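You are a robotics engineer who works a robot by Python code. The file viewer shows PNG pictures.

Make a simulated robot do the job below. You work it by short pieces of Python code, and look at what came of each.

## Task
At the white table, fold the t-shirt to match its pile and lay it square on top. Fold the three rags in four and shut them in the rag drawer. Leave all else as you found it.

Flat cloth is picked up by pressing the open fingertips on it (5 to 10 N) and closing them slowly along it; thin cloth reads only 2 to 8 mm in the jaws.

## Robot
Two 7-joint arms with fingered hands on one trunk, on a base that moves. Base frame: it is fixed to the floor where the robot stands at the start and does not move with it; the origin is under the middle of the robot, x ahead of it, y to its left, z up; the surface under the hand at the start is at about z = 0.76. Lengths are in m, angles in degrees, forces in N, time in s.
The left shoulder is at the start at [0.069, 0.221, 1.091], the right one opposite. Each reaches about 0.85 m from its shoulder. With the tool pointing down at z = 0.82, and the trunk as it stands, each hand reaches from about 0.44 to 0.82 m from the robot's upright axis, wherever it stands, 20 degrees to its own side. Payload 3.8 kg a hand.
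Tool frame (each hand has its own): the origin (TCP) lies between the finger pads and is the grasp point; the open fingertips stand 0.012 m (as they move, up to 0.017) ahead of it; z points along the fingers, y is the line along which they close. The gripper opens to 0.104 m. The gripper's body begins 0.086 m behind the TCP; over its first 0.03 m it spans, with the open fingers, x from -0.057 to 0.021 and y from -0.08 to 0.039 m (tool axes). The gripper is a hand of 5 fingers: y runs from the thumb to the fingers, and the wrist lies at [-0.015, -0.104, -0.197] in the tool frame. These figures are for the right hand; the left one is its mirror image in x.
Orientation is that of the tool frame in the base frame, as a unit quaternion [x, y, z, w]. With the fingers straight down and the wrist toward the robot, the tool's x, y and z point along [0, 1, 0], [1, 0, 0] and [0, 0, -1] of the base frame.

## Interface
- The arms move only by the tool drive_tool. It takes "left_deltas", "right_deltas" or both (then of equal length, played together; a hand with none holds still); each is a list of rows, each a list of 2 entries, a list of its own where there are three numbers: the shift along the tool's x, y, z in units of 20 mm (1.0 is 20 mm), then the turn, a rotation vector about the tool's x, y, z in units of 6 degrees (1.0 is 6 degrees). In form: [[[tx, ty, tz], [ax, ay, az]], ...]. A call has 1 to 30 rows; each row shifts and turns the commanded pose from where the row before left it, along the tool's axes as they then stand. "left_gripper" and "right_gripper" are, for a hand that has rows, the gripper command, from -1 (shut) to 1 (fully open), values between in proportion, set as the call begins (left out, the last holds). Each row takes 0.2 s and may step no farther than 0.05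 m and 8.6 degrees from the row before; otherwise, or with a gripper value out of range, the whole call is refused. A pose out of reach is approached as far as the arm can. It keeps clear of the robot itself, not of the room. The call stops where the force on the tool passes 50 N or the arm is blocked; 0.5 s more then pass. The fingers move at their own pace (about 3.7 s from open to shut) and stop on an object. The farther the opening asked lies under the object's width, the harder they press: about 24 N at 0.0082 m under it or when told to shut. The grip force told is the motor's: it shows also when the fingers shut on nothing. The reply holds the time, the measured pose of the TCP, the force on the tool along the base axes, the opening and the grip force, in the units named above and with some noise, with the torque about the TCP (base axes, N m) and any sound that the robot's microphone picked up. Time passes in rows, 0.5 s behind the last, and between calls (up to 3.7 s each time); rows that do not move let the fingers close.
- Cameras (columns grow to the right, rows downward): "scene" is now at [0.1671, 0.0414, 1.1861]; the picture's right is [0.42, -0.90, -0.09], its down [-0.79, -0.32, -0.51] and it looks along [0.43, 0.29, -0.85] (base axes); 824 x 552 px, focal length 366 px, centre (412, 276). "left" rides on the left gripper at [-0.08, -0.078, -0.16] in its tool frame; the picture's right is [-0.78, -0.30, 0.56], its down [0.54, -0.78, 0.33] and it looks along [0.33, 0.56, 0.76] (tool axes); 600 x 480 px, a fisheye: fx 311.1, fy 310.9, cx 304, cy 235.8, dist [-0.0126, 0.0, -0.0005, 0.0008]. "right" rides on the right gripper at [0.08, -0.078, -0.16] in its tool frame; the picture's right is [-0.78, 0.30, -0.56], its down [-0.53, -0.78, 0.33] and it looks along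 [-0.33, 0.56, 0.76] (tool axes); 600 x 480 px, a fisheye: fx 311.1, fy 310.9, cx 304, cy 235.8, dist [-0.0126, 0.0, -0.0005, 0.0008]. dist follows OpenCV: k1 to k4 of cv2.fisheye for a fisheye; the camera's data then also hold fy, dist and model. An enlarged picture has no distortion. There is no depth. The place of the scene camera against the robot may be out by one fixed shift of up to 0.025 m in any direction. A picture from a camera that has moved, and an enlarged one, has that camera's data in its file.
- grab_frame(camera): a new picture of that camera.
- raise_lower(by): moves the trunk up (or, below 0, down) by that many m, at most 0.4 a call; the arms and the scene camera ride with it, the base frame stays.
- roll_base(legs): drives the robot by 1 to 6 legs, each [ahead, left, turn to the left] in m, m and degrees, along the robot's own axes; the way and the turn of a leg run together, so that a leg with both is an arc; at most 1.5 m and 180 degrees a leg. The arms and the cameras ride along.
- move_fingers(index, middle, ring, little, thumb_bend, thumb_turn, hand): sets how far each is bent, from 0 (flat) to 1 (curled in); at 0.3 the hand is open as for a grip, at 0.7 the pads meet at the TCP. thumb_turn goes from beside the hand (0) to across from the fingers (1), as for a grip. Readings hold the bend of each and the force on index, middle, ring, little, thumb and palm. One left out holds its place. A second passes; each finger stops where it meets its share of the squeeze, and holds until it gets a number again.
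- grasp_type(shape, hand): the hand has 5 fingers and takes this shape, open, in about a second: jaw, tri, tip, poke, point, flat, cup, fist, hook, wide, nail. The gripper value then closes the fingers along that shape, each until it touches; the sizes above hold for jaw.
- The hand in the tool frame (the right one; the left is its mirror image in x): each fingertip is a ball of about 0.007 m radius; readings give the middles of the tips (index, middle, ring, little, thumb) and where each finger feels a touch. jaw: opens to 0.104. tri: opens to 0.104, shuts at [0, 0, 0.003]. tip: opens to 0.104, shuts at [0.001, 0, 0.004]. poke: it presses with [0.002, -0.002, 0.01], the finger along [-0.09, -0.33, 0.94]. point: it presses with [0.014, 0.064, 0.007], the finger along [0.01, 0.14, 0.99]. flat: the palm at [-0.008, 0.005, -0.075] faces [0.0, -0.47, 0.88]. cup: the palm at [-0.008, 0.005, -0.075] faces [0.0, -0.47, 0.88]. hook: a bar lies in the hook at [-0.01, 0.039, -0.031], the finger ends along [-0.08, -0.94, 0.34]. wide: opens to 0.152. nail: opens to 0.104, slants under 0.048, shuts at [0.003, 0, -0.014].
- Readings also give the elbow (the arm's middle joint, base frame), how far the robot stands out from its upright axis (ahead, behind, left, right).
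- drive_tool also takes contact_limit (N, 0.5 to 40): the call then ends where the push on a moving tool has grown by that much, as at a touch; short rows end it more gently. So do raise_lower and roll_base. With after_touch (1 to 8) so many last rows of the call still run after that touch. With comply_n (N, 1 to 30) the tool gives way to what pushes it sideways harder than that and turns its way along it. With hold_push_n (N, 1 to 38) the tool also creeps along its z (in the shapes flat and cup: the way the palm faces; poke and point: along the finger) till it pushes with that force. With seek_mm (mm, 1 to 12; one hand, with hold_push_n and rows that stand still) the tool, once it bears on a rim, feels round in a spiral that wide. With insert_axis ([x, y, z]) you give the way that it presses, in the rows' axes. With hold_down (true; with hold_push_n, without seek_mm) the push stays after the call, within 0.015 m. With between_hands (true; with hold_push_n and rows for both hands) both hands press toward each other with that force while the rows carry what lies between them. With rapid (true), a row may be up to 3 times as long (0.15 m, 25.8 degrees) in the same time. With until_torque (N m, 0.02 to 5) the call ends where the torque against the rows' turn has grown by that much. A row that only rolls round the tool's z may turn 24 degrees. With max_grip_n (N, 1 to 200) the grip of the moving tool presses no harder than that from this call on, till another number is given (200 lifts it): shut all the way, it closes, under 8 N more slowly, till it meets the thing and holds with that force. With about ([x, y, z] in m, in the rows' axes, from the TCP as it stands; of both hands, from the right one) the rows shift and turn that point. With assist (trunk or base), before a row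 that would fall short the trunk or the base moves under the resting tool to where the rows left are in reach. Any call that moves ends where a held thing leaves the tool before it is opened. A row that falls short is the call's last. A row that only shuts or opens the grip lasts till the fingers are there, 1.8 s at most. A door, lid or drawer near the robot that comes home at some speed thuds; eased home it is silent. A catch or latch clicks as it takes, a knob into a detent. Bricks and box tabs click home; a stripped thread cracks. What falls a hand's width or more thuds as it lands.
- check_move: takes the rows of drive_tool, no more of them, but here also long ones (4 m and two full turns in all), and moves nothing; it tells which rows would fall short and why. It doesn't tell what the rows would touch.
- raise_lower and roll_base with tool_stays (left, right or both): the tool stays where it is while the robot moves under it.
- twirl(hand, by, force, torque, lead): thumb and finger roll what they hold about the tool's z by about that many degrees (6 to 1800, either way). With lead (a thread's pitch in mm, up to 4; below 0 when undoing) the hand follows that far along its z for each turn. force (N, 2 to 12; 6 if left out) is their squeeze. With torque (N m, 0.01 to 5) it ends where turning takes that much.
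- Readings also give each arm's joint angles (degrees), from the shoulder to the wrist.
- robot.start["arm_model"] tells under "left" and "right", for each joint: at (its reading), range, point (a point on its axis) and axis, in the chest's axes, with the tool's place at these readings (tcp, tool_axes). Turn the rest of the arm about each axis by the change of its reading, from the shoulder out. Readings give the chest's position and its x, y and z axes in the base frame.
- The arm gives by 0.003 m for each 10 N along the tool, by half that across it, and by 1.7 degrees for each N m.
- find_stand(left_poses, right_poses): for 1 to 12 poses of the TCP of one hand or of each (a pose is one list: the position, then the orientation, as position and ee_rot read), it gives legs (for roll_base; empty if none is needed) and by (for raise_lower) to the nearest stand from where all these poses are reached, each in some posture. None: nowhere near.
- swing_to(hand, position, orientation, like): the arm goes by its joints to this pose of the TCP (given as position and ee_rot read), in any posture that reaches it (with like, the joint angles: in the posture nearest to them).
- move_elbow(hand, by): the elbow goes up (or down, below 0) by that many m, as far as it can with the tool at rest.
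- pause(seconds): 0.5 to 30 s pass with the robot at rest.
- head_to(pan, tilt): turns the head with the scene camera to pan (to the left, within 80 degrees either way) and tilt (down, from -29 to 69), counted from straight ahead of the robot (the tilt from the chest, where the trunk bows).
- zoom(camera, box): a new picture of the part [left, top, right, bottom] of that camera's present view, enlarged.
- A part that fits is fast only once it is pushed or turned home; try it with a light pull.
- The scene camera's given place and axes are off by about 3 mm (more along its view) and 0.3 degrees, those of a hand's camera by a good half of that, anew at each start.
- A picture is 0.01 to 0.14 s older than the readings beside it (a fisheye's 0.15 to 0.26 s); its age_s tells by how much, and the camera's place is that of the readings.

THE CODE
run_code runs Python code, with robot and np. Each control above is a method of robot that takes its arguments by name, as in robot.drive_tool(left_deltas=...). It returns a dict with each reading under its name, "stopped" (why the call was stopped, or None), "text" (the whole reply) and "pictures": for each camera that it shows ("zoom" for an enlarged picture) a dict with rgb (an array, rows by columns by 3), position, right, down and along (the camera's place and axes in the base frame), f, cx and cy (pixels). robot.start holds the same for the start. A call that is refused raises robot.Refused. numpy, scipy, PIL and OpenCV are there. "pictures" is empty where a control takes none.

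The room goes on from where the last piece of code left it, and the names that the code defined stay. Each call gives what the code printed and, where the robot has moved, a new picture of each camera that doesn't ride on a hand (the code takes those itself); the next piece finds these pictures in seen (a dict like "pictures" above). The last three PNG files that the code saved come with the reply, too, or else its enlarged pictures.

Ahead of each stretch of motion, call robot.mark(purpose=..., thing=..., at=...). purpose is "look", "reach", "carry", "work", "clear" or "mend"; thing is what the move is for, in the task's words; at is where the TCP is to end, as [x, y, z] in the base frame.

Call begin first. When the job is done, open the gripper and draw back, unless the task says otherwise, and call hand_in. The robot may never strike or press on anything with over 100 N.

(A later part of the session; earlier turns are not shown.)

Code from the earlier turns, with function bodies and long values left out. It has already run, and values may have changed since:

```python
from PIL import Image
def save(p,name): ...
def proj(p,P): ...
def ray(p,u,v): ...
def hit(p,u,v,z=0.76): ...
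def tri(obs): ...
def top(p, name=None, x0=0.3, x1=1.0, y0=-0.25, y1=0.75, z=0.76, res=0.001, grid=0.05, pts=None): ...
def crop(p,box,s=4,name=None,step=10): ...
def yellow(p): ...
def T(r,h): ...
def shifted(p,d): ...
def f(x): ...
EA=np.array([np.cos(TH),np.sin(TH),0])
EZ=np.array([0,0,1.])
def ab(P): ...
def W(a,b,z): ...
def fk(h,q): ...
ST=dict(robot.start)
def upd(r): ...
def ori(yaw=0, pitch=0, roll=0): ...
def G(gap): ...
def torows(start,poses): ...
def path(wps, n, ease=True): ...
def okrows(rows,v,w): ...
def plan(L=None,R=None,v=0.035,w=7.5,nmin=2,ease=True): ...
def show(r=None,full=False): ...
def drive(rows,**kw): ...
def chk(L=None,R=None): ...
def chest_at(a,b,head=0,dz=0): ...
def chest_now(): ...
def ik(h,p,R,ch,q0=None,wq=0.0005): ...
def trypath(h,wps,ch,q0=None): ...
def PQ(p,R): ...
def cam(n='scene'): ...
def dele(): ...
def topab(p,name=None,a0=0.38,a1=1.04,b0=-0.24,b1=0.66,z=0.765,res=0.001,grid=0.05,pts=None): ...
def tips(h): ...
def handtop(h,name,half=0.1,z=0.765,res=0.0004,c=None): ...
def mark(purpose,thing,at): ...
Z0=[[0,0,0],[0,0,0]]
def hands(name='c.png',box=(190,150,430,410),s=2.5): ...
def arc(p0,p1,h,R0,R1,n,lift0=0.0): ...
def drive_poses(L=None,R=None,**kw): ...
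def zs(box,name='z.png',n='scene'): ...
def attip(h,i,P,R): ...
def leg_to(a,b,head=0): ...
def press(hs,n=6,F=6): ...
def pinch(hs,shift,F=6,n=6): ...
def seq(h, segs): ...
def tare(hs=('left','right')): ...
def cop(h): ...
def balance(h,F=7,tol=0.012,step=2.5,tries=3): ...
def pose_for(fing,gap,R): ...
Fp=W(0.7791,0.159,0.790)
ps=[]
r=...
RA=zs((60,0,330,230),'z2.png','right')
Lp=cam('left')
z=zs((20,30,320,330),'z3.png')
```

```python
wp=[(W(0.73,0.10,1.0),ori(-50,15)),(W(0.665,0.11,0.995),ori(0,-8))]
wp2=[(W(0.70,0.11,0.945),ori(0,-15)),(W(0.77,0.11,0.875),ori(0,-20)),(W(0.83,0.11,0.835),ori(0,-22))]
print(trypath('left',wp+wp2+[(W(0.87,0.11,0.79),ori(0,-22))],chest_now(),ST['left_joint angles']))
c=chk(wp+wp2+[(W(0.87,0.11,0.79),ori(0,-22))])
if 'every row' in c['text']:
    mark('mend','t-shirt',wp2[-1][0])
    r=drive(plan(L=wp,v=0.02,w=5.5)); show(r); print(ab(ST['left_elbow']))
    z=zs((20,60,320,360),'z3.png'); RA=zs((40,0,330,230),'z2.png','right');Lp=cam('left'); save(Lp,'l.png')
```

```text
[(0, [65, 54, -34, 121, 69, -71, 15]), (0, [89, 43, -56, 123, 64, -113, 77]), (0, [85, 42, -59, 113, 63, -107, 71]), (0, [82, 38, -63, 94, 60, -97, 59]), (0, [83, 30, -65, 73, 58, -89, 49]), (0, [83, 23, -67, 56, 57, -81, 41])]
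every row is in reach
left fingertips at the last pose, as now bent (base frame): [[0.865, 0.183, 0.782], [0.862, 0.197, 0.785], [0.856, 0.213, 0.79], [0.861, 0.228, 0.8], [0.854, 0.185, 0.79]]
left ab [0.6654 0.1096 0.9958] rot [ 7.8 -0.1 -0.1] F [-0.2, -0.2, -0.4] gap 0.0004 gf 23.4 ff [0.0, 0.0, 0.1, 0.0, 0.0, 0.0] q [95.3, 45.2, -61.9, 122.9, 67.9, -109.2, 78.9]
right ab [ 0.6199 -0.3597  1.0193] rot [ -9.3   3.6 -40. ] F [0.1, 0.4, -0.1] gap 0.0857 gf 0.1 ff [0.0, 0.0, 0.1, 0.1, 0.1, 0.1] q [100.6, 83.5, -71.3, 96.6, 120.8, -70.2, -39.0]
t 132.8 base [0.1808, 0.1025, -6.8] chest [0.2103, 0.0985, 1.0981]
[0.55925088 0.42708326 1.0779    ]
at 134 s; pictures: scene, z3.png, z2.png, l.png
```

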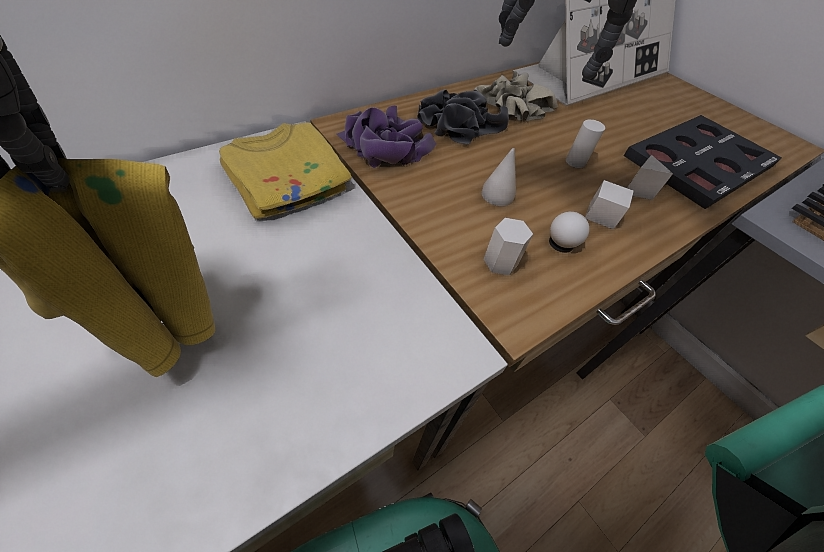

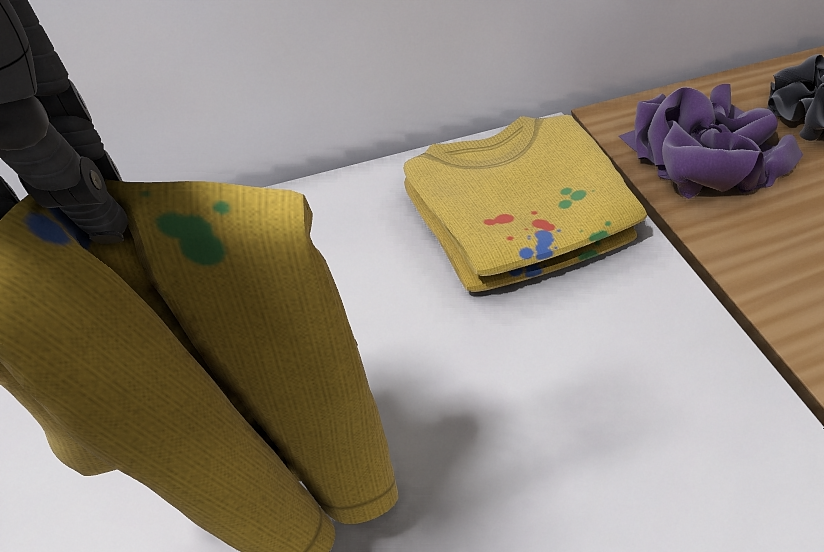

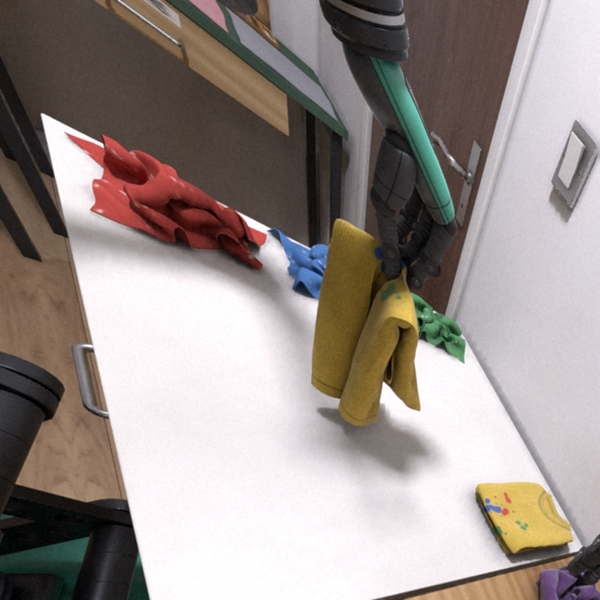

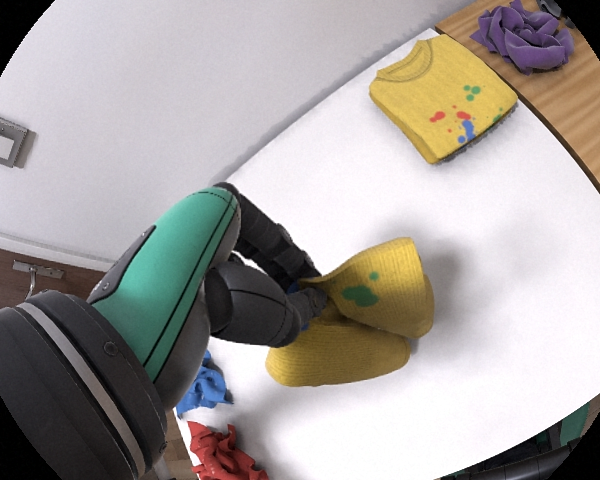

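```python
mark('mend','t-shirt',W(0.865,0.11,0.805))
r=upd(robot.head_to(pan=8,tilt=44))
r=drive(plan(L=wp2+[(W(0.865,0.11,0.808),ori(0,-20))],v=0.016,w=5.5)); show(r)
z=zs((270,130,600,350),'z3.png'); RA=zs((60,0,300,200),'z2.png','right');Lp=cam('left'); save(Lp,'l.png')
```

```text
left ab [0.8637 0.1101 0.8066] rot [20.4  0.1  0.1] F [-0.3, -0.3, 0.6] gap 0.0004 gf 24.5 ff [0.0, 0.0, 0.1, 0.0, 0.1, 0.0] q [86.0, 26.7, -72.8, 62.3, 61.1, -80.3, 45.7]
right ab [ 0.6198 -0.3598  1.0191] rot [ -9.2   3.7 -39.8] F [-0.3, 0.4, 0.1] gap 0.0857 gf 0.1 ff [0.0, 0.0, 0.1, 0.0, 0.0, 0.1] q [100.4, 83.5, -71.5, 96.5, 120.8, -69.9, -39.2]
t 140.0 base [0.1808, 0.1025, -6.8] chest [0.2095, 0.0983, 1.0999]
at 140 s; pictures: scene, z3.png, z2.png, l.png
```

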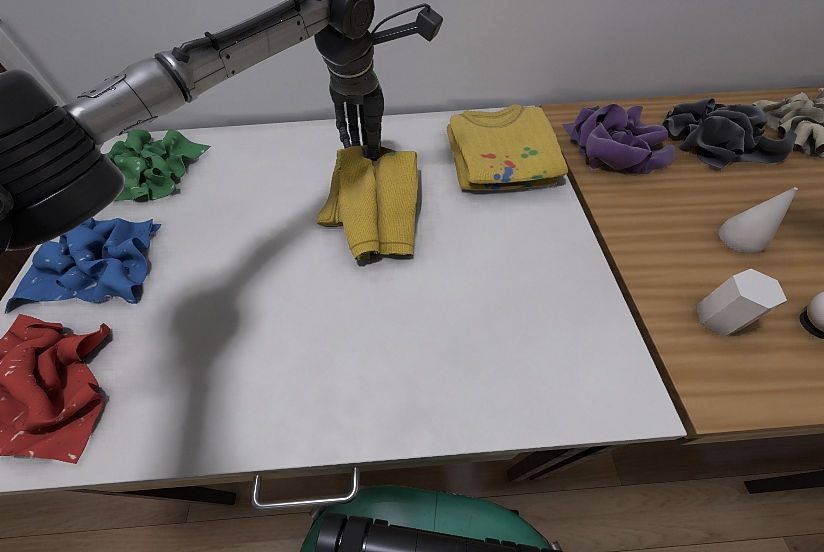

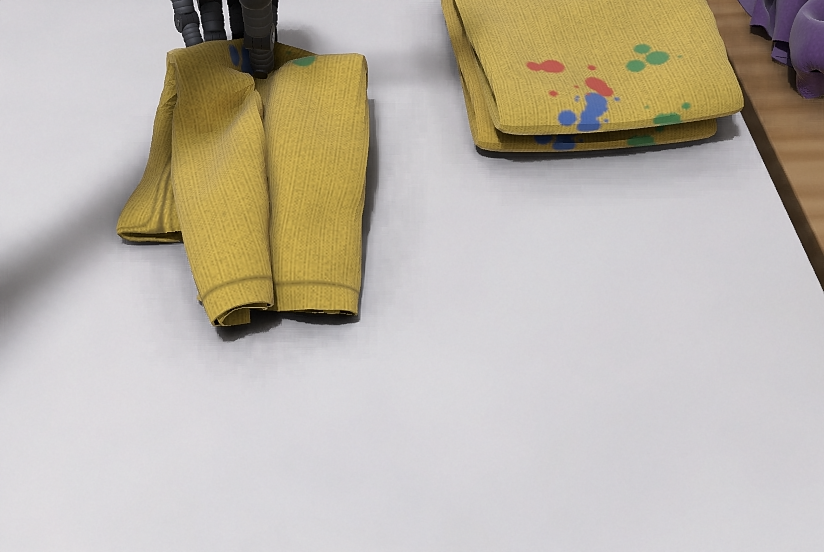

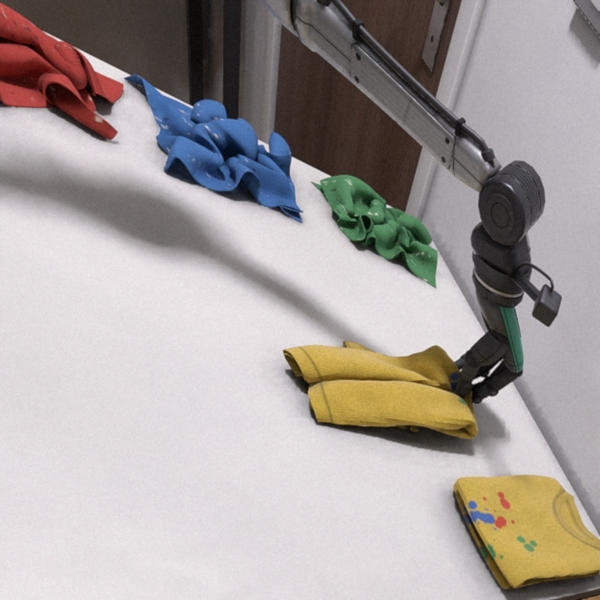

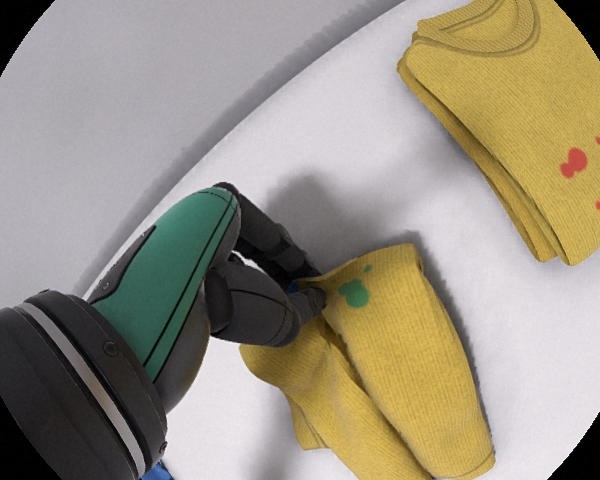

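```python
mark('mend','t-shirt',W(0.90,0.14,0.85))
r=drive(plan(L=[(W(0.872,0.11,0.792),ori(0,-20))],v=0.008)); show(r)
r=drive(plan(L=[(W(0.875,0.11,0.80),ori(0,-12))],nmin=7,ease=False),left_gripper=G(0.05))
r=drive(plan(L=[(W(0.888,0.112,0.812),ori(0,-6)),(W(0.89,0.13,0.845),ori(-8,-3)),(W(0.885,0.20,0.86),ori(-25,0))],v=0.015)); show(r)
z=zs((290,130,470,280),'z3.png'); RA=zs((150,40,290,170),'z2.png','right');Lp=cam('left'); save(Lp,'l.png')
```

```text
left ab [0.8713 0.1097 0.7917] rot [20.1  0.1  0.1] F [-0.4, -0.5, 0.4] gap 0.0004 gf 24.4 ff [0.0, 0.0, 0.0, 0.0, 0.1, 0.1] q [85.1, 25.0, -73.0, 58.8, 60.3, -78.0, 44.4]
right ab [ 0.6198 -0.3597  1.0191] rot [ -9.3   3.6 -39.8] F [-0.2, 0.4, 0.1] gap 0.0857 gf 0.1 ff [0.1, 0.0, 0.1, 0.0, 0.1, 0.0] q [100.4, 83.5, -71.5, 96.6, 120.8, -69.9, -39.2]
t 141.0 base [0.1808, 0.1025, -6.8] chest [0.2094, 0.0984, 1.0999]
left ab [0.8851 0.201  0.8594] rot [ 0.  -0.2 25. ] F [0.3, -0.7, 0.2] gap 0.05 gf 0.0 ff [0.0, 0.1, 0.0, 0.0, 0.1, 0.1] q [82.8, 51.9, -68.8, 84.9, 66.0, -59.6, 20.0]
right ab [ 0.6198 -0.3598  1.0191] rot [ -9.2   3.7 -39.8] F [-0.2, 0.2, -0.2] gap 0.0857 gf 0.1 ff [0.1, 0.0, 0.0, 0.1, 0.0, 0.0] q [100.4, 83.5, -71.4, 96.6, 120.8, -70.0, -39.2]
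t 146.1 base [0.1808, 0.1025, -6.8] chest [0.2096, 0.0983, 1.0995]
at 146 s; pictures: scene, z3.png, z2.png, l.png
```

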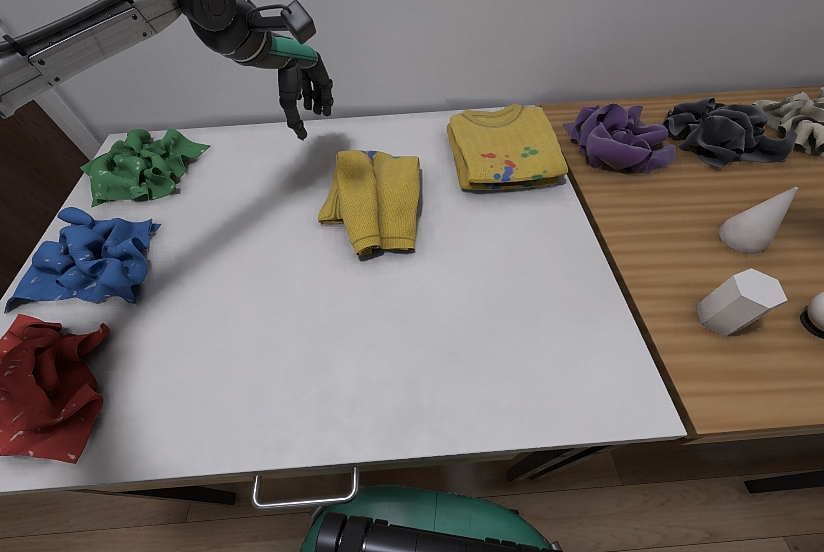

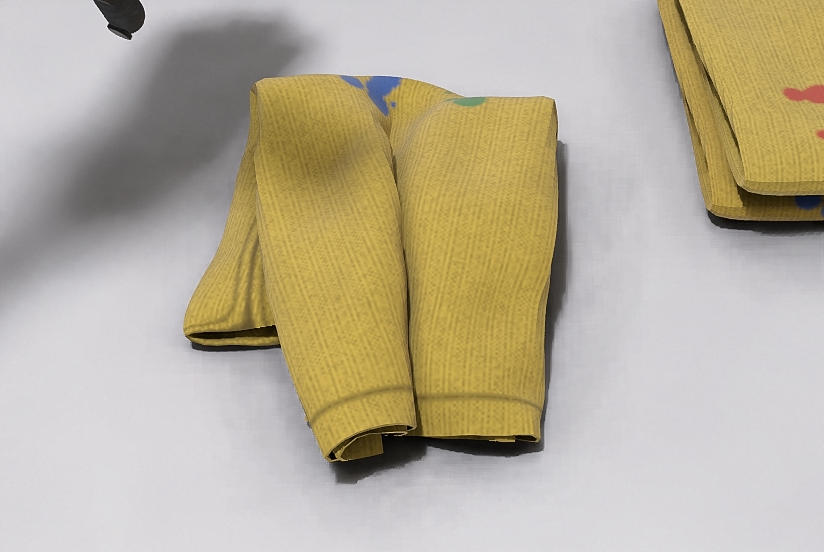

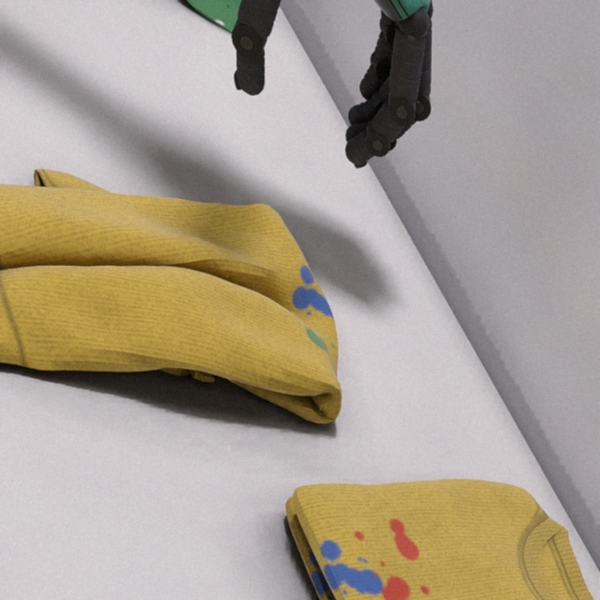

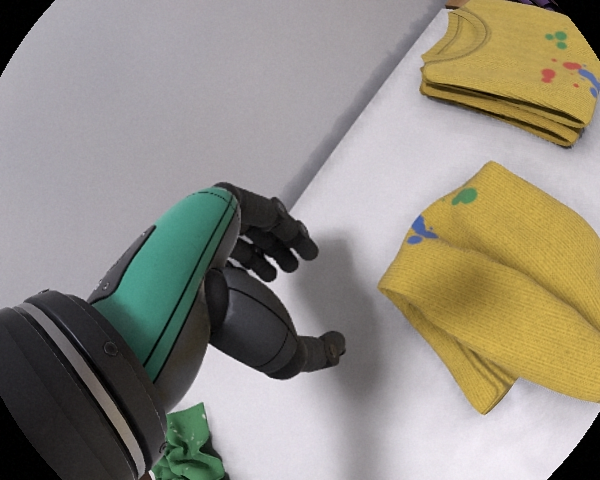

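```python
LB=zs((360,140,600,440),'z1.png','left'); RB=zs((110,50,260,180),'z2.png','right')
for nm,o in dict(creaseL=[(z,256,82),(RA,270,207),(Lp,381,285)],creaseR=[(z,553,101),(RA,337,385),(Lp,492,163)],shoulderL=[(z,186,336),(RA,36,172),(Lp,485,412)],blue=[(z,380,88),(RA,312,299),(Lp,424,229)],green=[(z,468,101),(RA,317,339),(Lp,466,195)]).items():
    X,e=tri(o); print(nm,np.round(ab(X),4),e)
topab(z,'a.png',0.64,0.94,-0.04,0.24,z=0.79,res=0.0004,grid=0.02)
```

```text
creaseL [0.8689 0.1728 0.8022] [0.003  0.0083 0.0074]
creaseR [0.8534 0.0401 0.7929] [0.0018 0.0048 0.0043]
shoulderL [0.7495 0.2018 0.7662] [0.0023 0.0045 0.0026]
blue [0.8755 0.1172 0.7881] [0.0018 0.0059 0.0046]
green [0.8585 0.0771 0.7921] [0.001  0.0056 0.0052]
at 146 s; pictures: z1.png, z2.png, a.png
```

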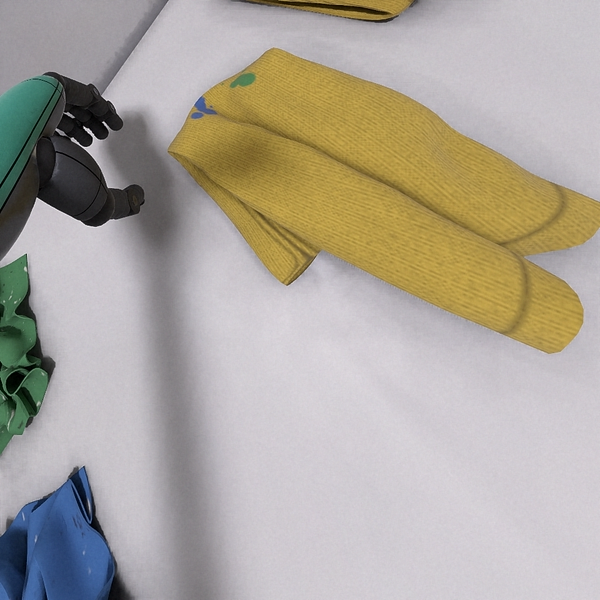

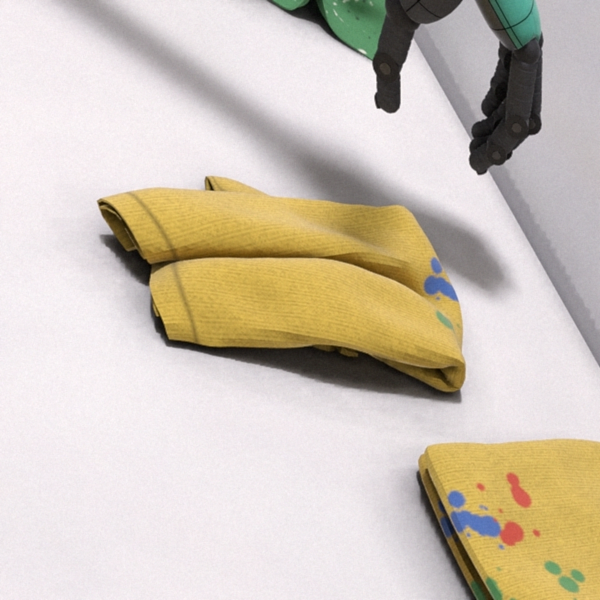

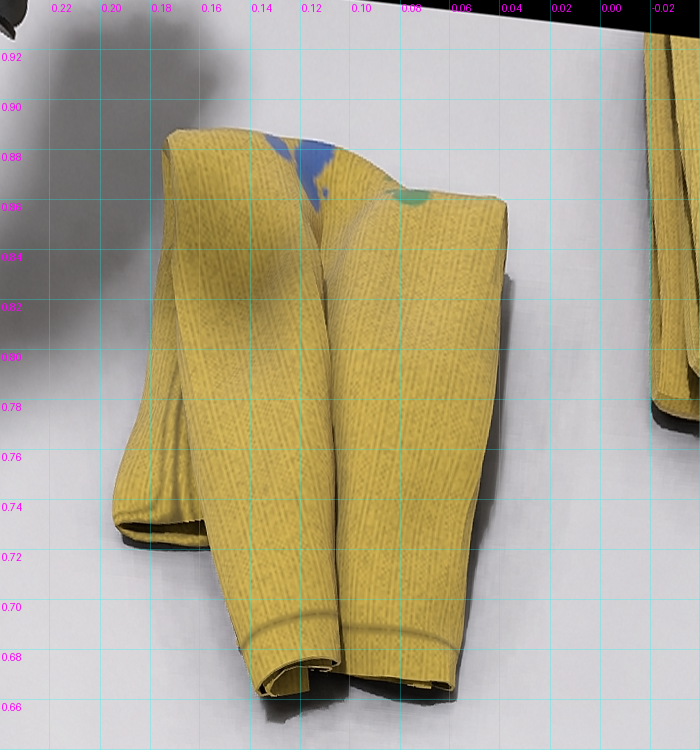

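```python
def oL(p,y=-15,r=-21): return ori(y,p,r)
def oR(p,y=15,r=21): return ori(y,p,r)
Lw=[(W(0.862,0.163,0.84),oL(-14)),(W(0.862,0.163,0.787),oL(-14)),(W(0.84,0.17,0.787),oL(-28)),(W(0.78,0.17,0.90),oL(-15)),(W(0.75,0.17,1.0),oL(0)),(W(0.95,-0.05,1.02),oL(15)),(W(0.87,-0.05,0.88),oL(25)),(W(0.80,-0.05,0.82),oL(28)),(W(0.74,-0.05,0.83),oL(25))]
Rw=[(W(0.847,0.05,0.84),oR(-14)),(W(0.847,0.05,0.78),oR(-14)),(W(0.83,0.045,0.78),oR(-28)),(W(0.78,0.045,0.90),oR(-15)),(W(0.75,0.045,1.0),oR(0)),(W(0.95,-0.175,1.02),oR(15)),(W(0.87,-0.175,0.88),oR(25)),(W(0.80,-0.175,0.82),oR(28)),(W(0.74,-0.175,0.83),oR(25))]
for (p,R),(q,Q) in zip(Lw,Rw):
    print(np.round(np.linalg.norm(p+R.apply([-0.08,-0.078,-0.16])-q-Q.apply([0.08,-0.078,-0.16])),3),end=' ')
print()
print(trypath('left',Lw,chest_now(),ST['left_joint angles']));print(trypath('right',Rw,chest_now(),ST['right_joint angles']))
c=chk(Lw,Rw)
```

```text
0.098 0.098 0.085 0.107 0.132 0.154 0.167 0.17 0.167 
[(0, [80, 46, -65, 74, 81, -66, 29]), (0, [76, 44, -66, 71, 80, -60, 27]), (0, [80, 39, -67, 62, 85, -74, 26]), (0, [80, 59, -62, 99, 82, -72, 42]), (0, [84, 69, -55, 116, 81, -69, 49]), (0, [98, 17, -68, 55, 62, -51, 40]), (0, [71, 29, -64, 89, 22, -44, 66]), (0, [57, 32, -64, 101, 2, -46, 77]), (0, [54, 34, -64, 113, 2, -56, 79])]
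[(0, [97, -4, -92, 31, 103, -59, 14]), (0, [91, -10, -91, 20, 104, -56, 6]), (19, [92, -15, -95, 11, 107, -67, 7]), (50, [103, -19, -89, 4, 109, -80, 2]), (98, [114, -19, -82, 4, 108, -86, -1]), (13, [106, 7, -69, 11, 111, -57, -28]), (52, [92, 8, -55, 4, 120, -61, -57]), (88, [82, 12, -46, 4, 123, -70, -71]), (124, [82, 14, -44, 4, 119, -80, -68])]
right hand would fall short: row 3, 6 (row 3: the arm is stretched; short by 0.014 m and 12.0 degrees; another posture of the arm reaches the last pose; with assist the robot looks for a place from which the rows are in reach)
left fingertips at the last pose, as now bent (base frame): [[0.769, 0.002, 0.842], [0.776, 0.017, 0.837], [0.78, 0.034, 0.835], [0.781, 0.053, 0.841], [0.713, 0.018, 0.814]]
right fingertips at the last pose, as now bent (base frame): [[0.792, -0.088, 0.85], [0.801, -0.101, 0.845], [0.807, -0.116, 0.842], [0.811, -0.137, 0.851], [0.71, -0.124, 0.807]]
at 146 s; pictures: scene
```

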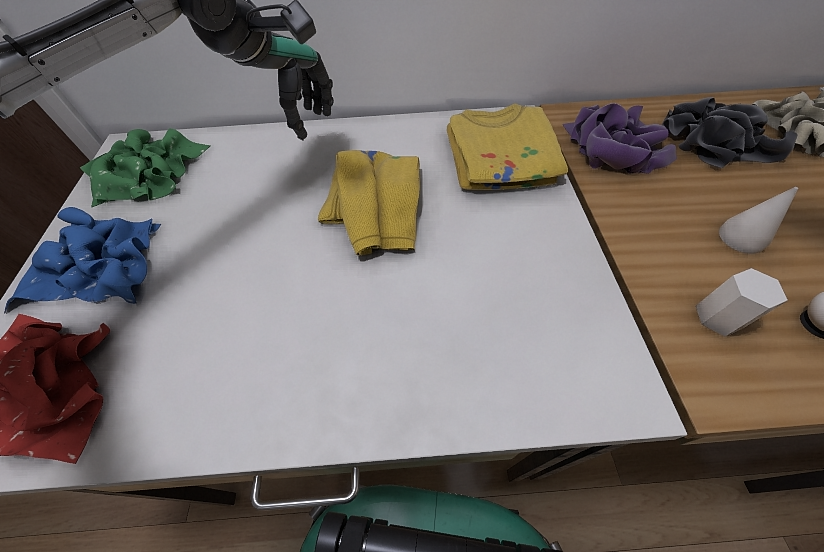

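```python
def tp(h,wps,ch,q0=None):
    q0=ST[h+'_joint angles'] if q0 is None else q0; out=[]
    for p,R in wps:
        s=np.array(q0,float); s[3]=max(s[3],50)
        q0,e,el=ik(h,p,R,ch,s); out.append('%d/%d'%(round(e*1000),q0[3]))
    return out
Lw[2]=(W(0.84,0.17,0.787),oL(-22)); Rw[2]=(W(0.83,0.045,0.78),oR(-22))
for st in [(0.19,0.09,-4),(0.19,0.09,0),(0.19,0.06,-2),(0.185,0.04,0)]:
    ch=chest_at(*st); print(st,tp('left',Lw,ch),tp('right',Rw,ch))
```

```text
(0.19, 0.09, -4) ['0/64', '0/60', '0/59', '0/91', '0/109', '0/36', '0/79', '0/93', '0/106'] ['0/54', '0/50', '0/44', '0/80', '0/100', '0/32', '0/78', '0/93', '0/107']
(0.19, 0.09, 0) ['0/57', '0/53', '0/51', '0/86', '0/105', '1/11', '0/73', '0/88', '0/102'] ['0/62', '0/58', '0/53', '0/85', '0/104', '0/43', '0/82', '0/96', '0/110']
(0.19, 0.06, -2) ['0/61', '0/58', '0/56', '0/89', '0/107', '0/38', '0/80', '0/95', '0/108'] ['0/56', '0/51', '0/46', '0/81', '0/101', '0/43', '0/83', '0/97', '0/111']
(0.185, 0.04, 0) ['0/55', '0/52', '0/50', '0/85', '0/104', '0/33', '0/79', '0/94', '0/107'] ['0/55', '0/51', '0/45', '0/80', '0/100', '0/47', '0/85', '0/99', '0/113']
at 146 s; pictures: none, as the robot has not moved
```

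```python
mark('reach','t-shirt',W(0.85,0.05,0.84))
r=upd(robot.roll_base(legs=[leg_to(0.19,0.08,-3)],tool_stays='both'))
r=drive(plan(L=[(W(0.875,0.185,0.855),oL(-8,-20,-12)),(W(0.862,0.165,0.84),oL(-14))],R=[(W(0.74,-0.14,0.96),oR(0,25,12)),(W(0.83,0.02,0.87),oR(-12)),(W(0.847,0.048,0.835),oR(-14))],v=0.035,w=6),left_gripper=G(0.055),right_gripper=G(0.055))
show(r)
Lp=handtop('left','a.png',z=0.798,half=0.11); Rp=handtop('right','b.png',z=0.788,half=0.11)
Image.fromarray(np.hstack([np.array(Image.open('a.png')),np.array(Image.open('b.png'))])).save('d.png')
Lp,Rp=hands(box=(150,100,600,480),s=1.3)
z=zs((320,60,580,280),'z3.png')
print(np.round([ab(t) for t in tips('left')],3),np.round([ab(t) for t in tips('right')],3))
```

```text
left ab [0.8624 0.1651 0.8409] rot [ 16.4 -19.1  12.2] F [0.3, -0.4, 0.4] gap 0.0541 gf 0.1 ff [0.0, 0.0, 0.1, 0.0, 0.1, 0.0] q [83.4, 30.3, -65.4, 62.6, 79.2, -67.4, 23.7]
right ab [0.8477 0.0474 0.8361] rot [ 16.5  18.8 -12.1] F [0.8, -0.8, 0.7] gap 0.0541 gf 0.1 ff [0.0, 0.1, 0.1, 0.0, 0.1, 0.0] q [92.7, 16.2, -83.0, 54.9, 88.6, -60.0, 27.2]
t 153.1 base [0.1826, 0.0989, 1.9] chest [0.2114, 0.0971, 1.0996]
[[0.892 0.15  0.831]
 [0.895 0.165 0.826]
 [0.898 0.182 0.824]
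 [0.908 0.199 0.827]
 [0.829 0.172 0.847]] [[0.877 0.063 0.827]
 [0.88  0.047 0.821]
 [0.886 0.031 0.819]
 [0.893 0.013 0.823]
 [0.814 0.04  0.841]]
at 153 s; pictures: scene, d.png, c.png, z3.png
```

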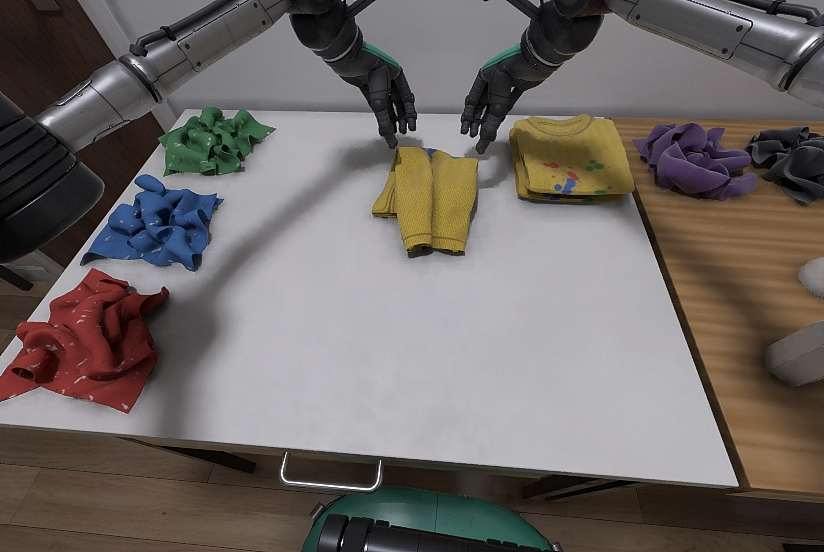

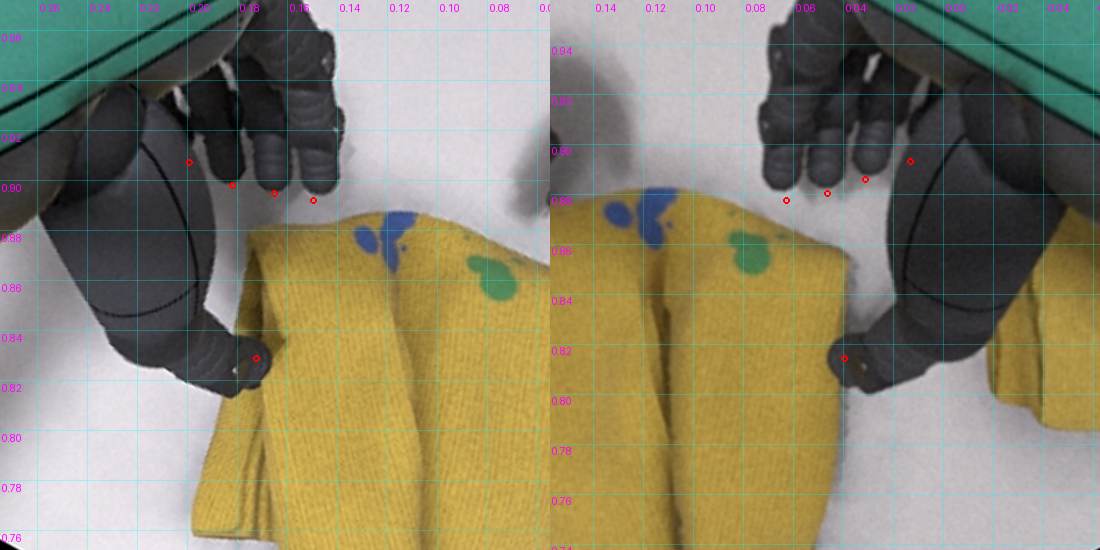

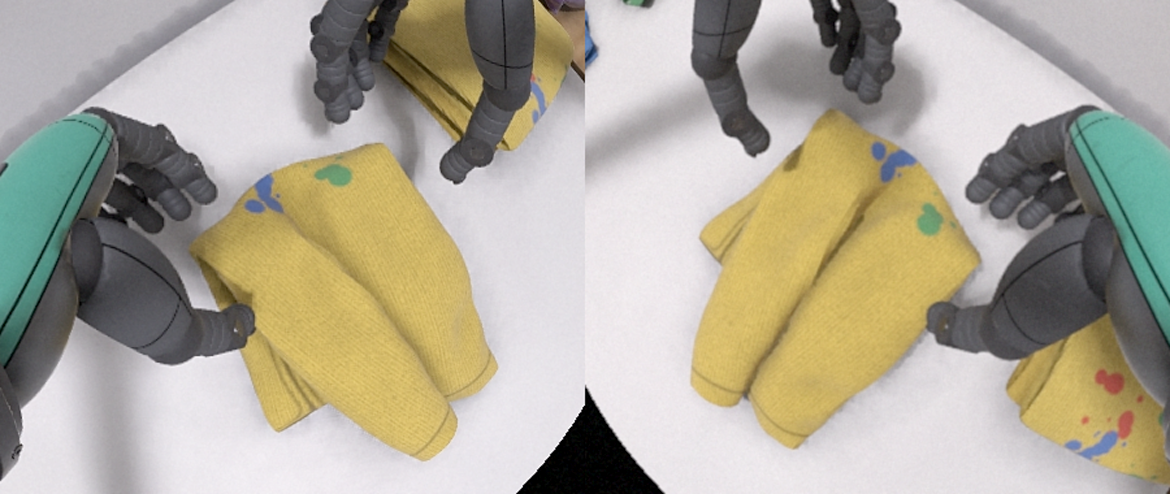

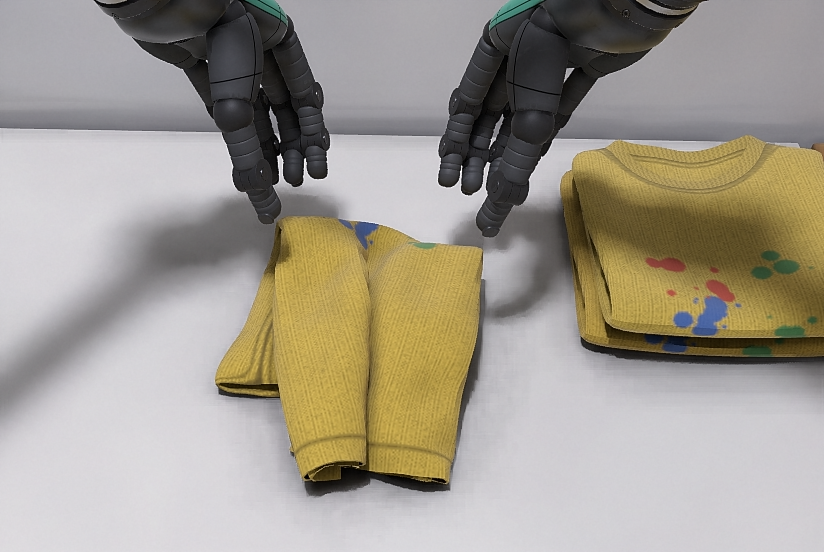

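```python
def at_tool(P,R,v): return (np.asarray(P)-R.apply(v),R)
def thumb_at(P,R,gap): return at_tool(P,R,[0,-(gap/2+0.007),0.003])
thL=W(0.841,0.153,0.803); thR=W(0.815,0.054,0.796)
RL=ori(-5,-18,-25); RR=ori(5,-18,25)
a1=thumb_at(thL,RL,0.054); b1=thumb_at(thR,RR,0.054)
for h,(p,R) in (('left',a1),('right',b1)): print(np.round([ab(p+R.apply(t)) for t in ST[h+'_fingertips']],3))
print(np.linalg.norm(a1[0]+RL.apply([-0.08,-0.078,-0.16])-b1[0]-RR.apply([0.08,-0.078,-0.16])))
c=chk([(a1[0]+EZ*0.03,RL),a1],[(b1[0]+EZ*0.03,RR),b1])
if 'every row' in c['text']:
    mark('reach','t-shirt',b1[0])
    r=drive(plan(L=[(a1[0]+EZ*0.028,RL),(a1[0]+EZ*0.008,RL)],R=[(b1[0]+EZ*0.028,RR),(b1[0]+EZ*0.008,RR)],v=0.012,w=4))
    r=drive(plan(L=[a1],R=[b1],v=0.003),contact_limit=4); show(r)
    Lp,Rp=hands(box=(150,100,600,480),s=1.3)
    z=zs((340,90,540,270),'z3.png')
```

```text
[[0.906 0.141 0.783]
 [0.905 0.157 0.777]
 [0.905 0.174 0.774]
 [0.911 0.193 0.776]
 [0.84  0.152 0.804]]
[[0.879 0.066 0.777]
 [0.879 0.05  0.77 ]
 [0.881 0.034 0.767]
 [0.885 0.014 0.77 ]
 [0.815 0.054 0.796]]
0.09327833481974705
every row is in reach
left fingertips at the last pose, as now bent (base frame): [[0.89, 0.22, 0.783], [0.888, 0.235, 0.776], [0.886, 0.252, 0.773], [0.89, 0.271, 0.777], [0.823, 0.225, 0.803]]
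right fingertips at the last pose, as now bent (base frame): [[0.87, 0.142, 0.776], [0.87, 0.127, 0.769], [0.874, 0.111, 0.766], [0.88, 0.092, 0.769], [0.806, 0.125, 0.796]]
left ab [0.8738 0.1515 0.796 ] rot [ 18.6 -24.    0.9] F [-0.1, 0.2, 3.3] gap 0.0545 gf 0.1 ff [0.1, 0.0, 2.9, 0.0, 0.0, 0.0] q [80.1, 25.8, -65.4, 55.5, 76.7, -63.3, 32.8]
right ab [0.8483 0.0562 0.788 ] rot [18.7 23.7 -1. ] F [1.3, -0.5, 3.5] gap 0.0541 gf 0.0 ff [0.0, 0.1, 2.5, 0.0, 0.0, 0.0] q [88.0, 14.1, -83.5, 51.6, 85.8, -56.2, 38.0]
t 156.8 base [0.1826, 0.0989, 1.9] chest [0.2105, 0.0969, 1.0996]
at 157 s; pictures: scene, c.png, z3.png
```

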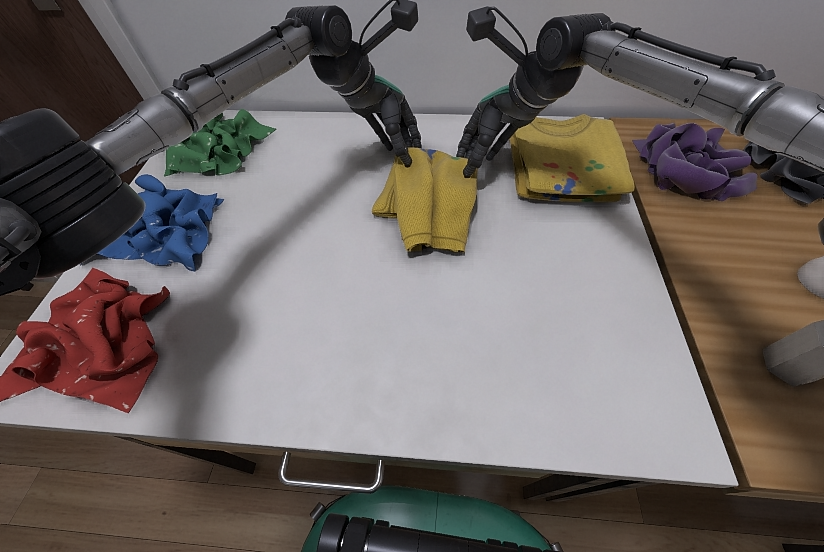

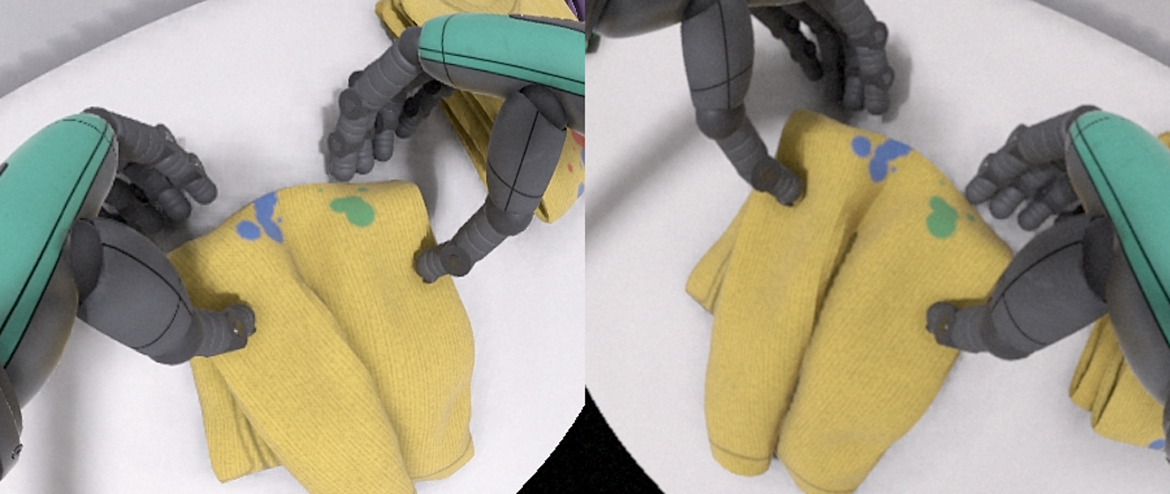

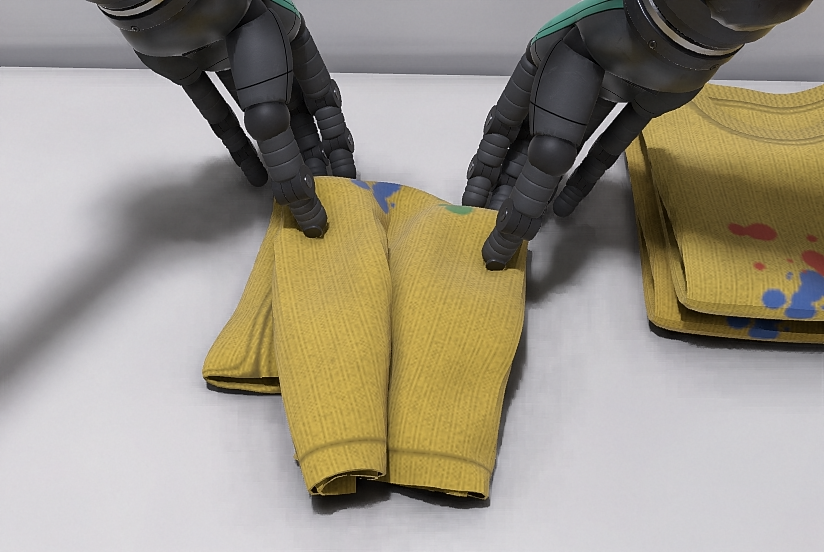

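```python
mark('work','t-shirt',W(0.828,0.055,0.785))
La=[];Ra=[]
for i in range(1,9):
    t=i/8; g=0.054-0.043*t; p=-18-5*t
    La.append(thumb_at(thL+EZ*(0.0015-0.009*t)+EA*0.004*t,ori(-5,p,-25),g)); Ra.append(thumb_at(thR+EZ*(0.0015-0.009*t)+EA*0.004*t,ori(5,p,25),g))
La+=[La[-1]]*3; Ra+=[Ra[-1]]*3
r=drive_poses(La,Ra,left_gripper=-1,right_gripper=-1); show(r)
Lp,Rp=hands(box=(150,100,600,480),s=1.3)
z=zs((340,90,540,270),'z3.png')
```

```text
left ab [0.8586 0.153  0.7925] rot [ 23.7 -23.9  -0.1] F [0.5, -0.1, 0.8] gap 0.0 gf 24.2 ff [0.0, 0.0, 0.1, 0.0, 0.0, 0.0] q [81.2, 25.7, -67.4, 54.4, 80.3, -67.0, 33.4]
right ab [0.8318 0.0536 0.7852] rot [23.5 23.9  0.2] F [1.5, -0.6, 1.3] gap 0.0 gf 23.2 ff [0.1, 0.1, 0.0, 0.1, 0.1, 0.1] q [87.6, 14.4, -82.8, 51.7, 87.9, -60.5, 38.4]
t 159.9 base [0.1826, 0.0989, 1.9] chest [0.2109, 0.0969, 1.0998]
at 161 s; pictures: scene, c.png, z3.png
```

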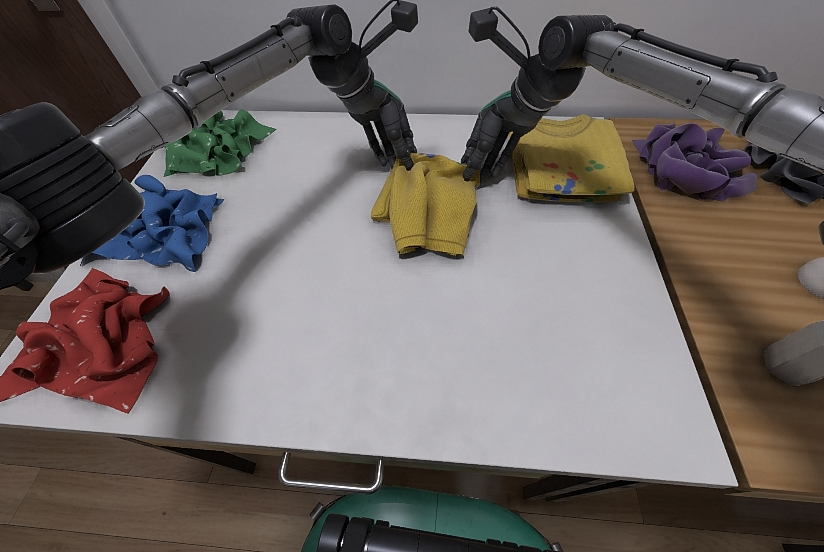

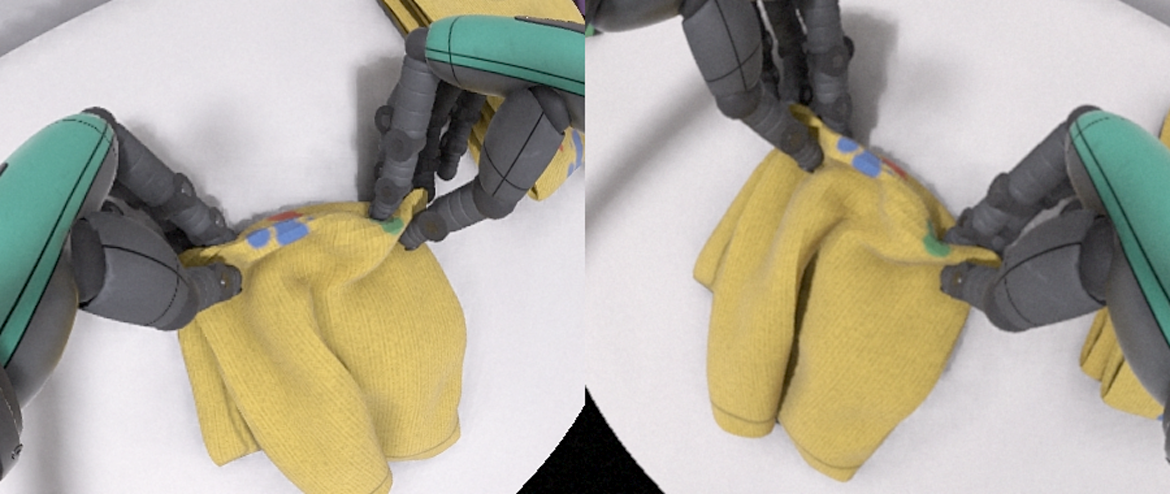

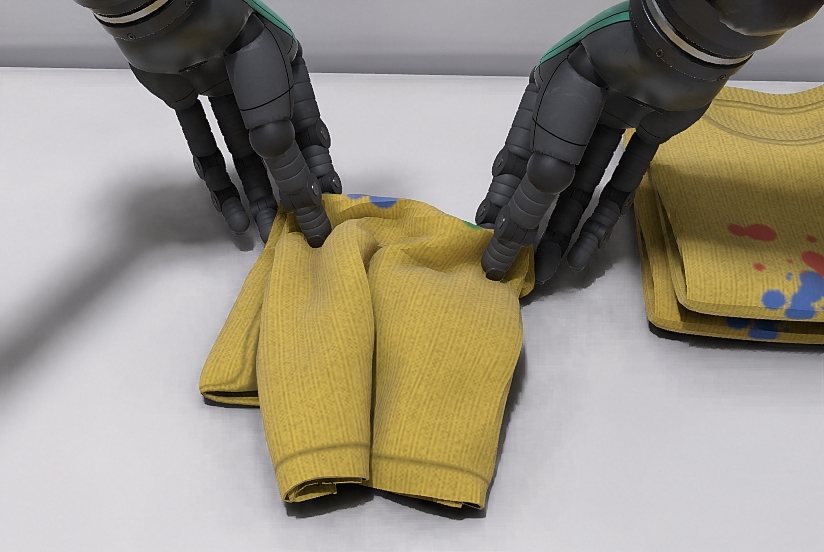

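```python
mark('carry','t-shirt',W(0.79,0.04,1.0))
Lw=[(W(0.846,0.160,0.835),ori(-5,-18,-24)),(W(0.81,0.163,0.92),ori(-7,-8,-20)),(W(0.79,0.163,1.012),ori(-8,0,-18))]
Rw=[(W(0.834,0.046,0.828),ori(5,-18,24)),(W(0.805,0.041,0.913),ori(7,-8,20)),(W(0.785,0.040,1.005),ori(8,0,18))]
r=drive(plan(L=Lw,R=Rw,v=0.02)); r=upd(robot.pause(seconds=1.0)); show(r)
Lp,Rp=hands(box=(150,100,600,480),s=1.3)
z=zs((290,0,590,260),'z3.png')
```

```text
left ab [0.7889 0.1612 1.0123] rot [  1.3 -17.7   7.6] F [0.2, -3.4, -0.2] gap 0.0 gf 23.7 ff [0.1, 0.1, 0.0, 0.0, 0.0, 0.1] q [92.4, 46.8, -60.7, 101.0, 70.9, -76.1, 52.0]
right ab [0.7849 0.0414 1.006 ] rot [ 1.2 18.2 -8. ] F [0.0, 3.6, 0.0] gap 0.0 gf 23.7 ff [0.1, 0.0, 0.0, 0.0, 0.0, 0.0] q [107.7, 34.9, -81.5, 94.1, 77.1, -64.9, 57.3]
t 165.6 base [0.1826, 0.0989, 1.9] chest [0.2114, 0.097, 1.0989]
at 166 s; pictures: scene, c.png, z3.png
```

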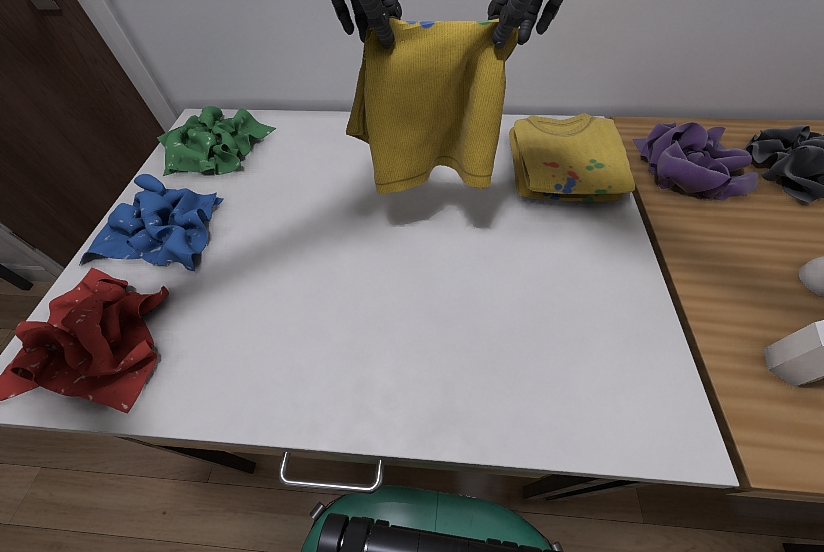

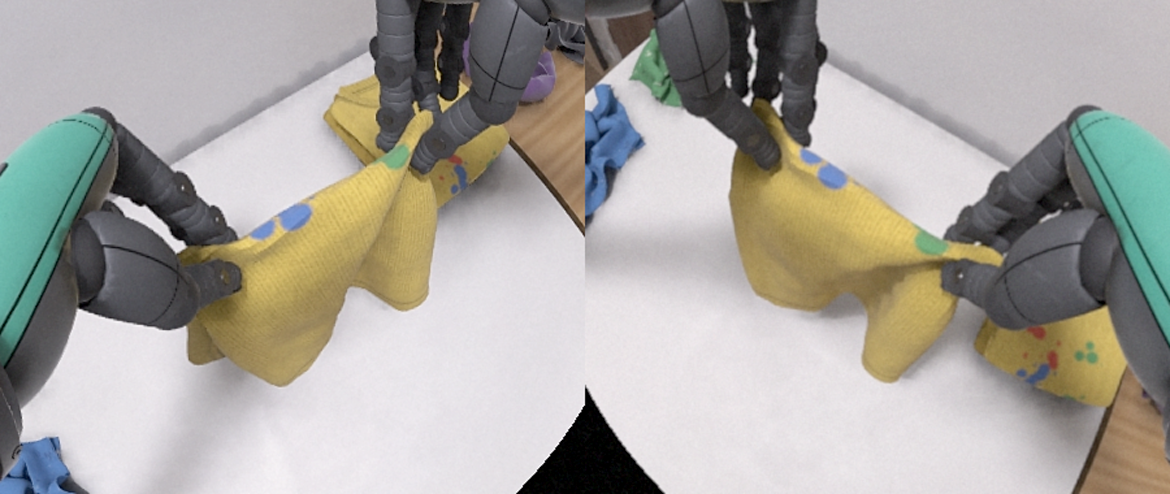

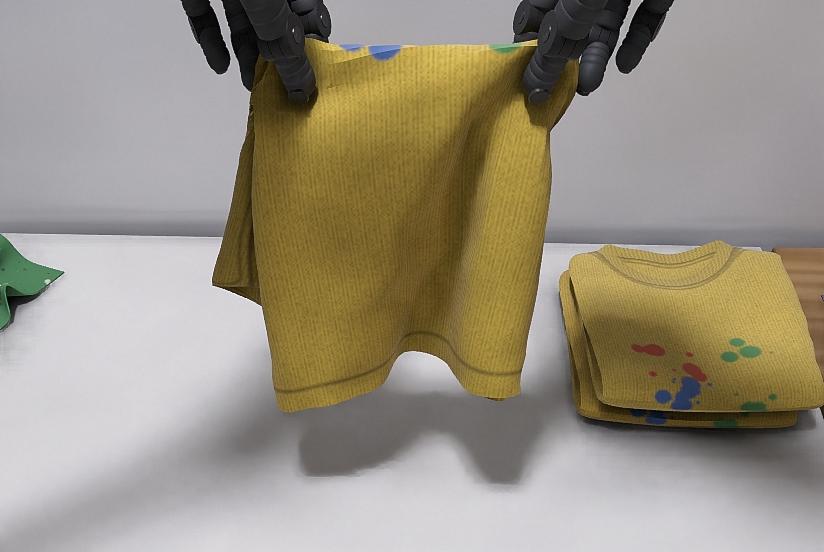

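```python
LB=zs((250,160,520,430),'z1.png','left'); RB=zs((80,160,350,430),'z2.png','right'); z=zs((330,0,530,240),'z3.png')
```

```text
at 166 s; pictures: z1.png, z2.png, z3.png
```

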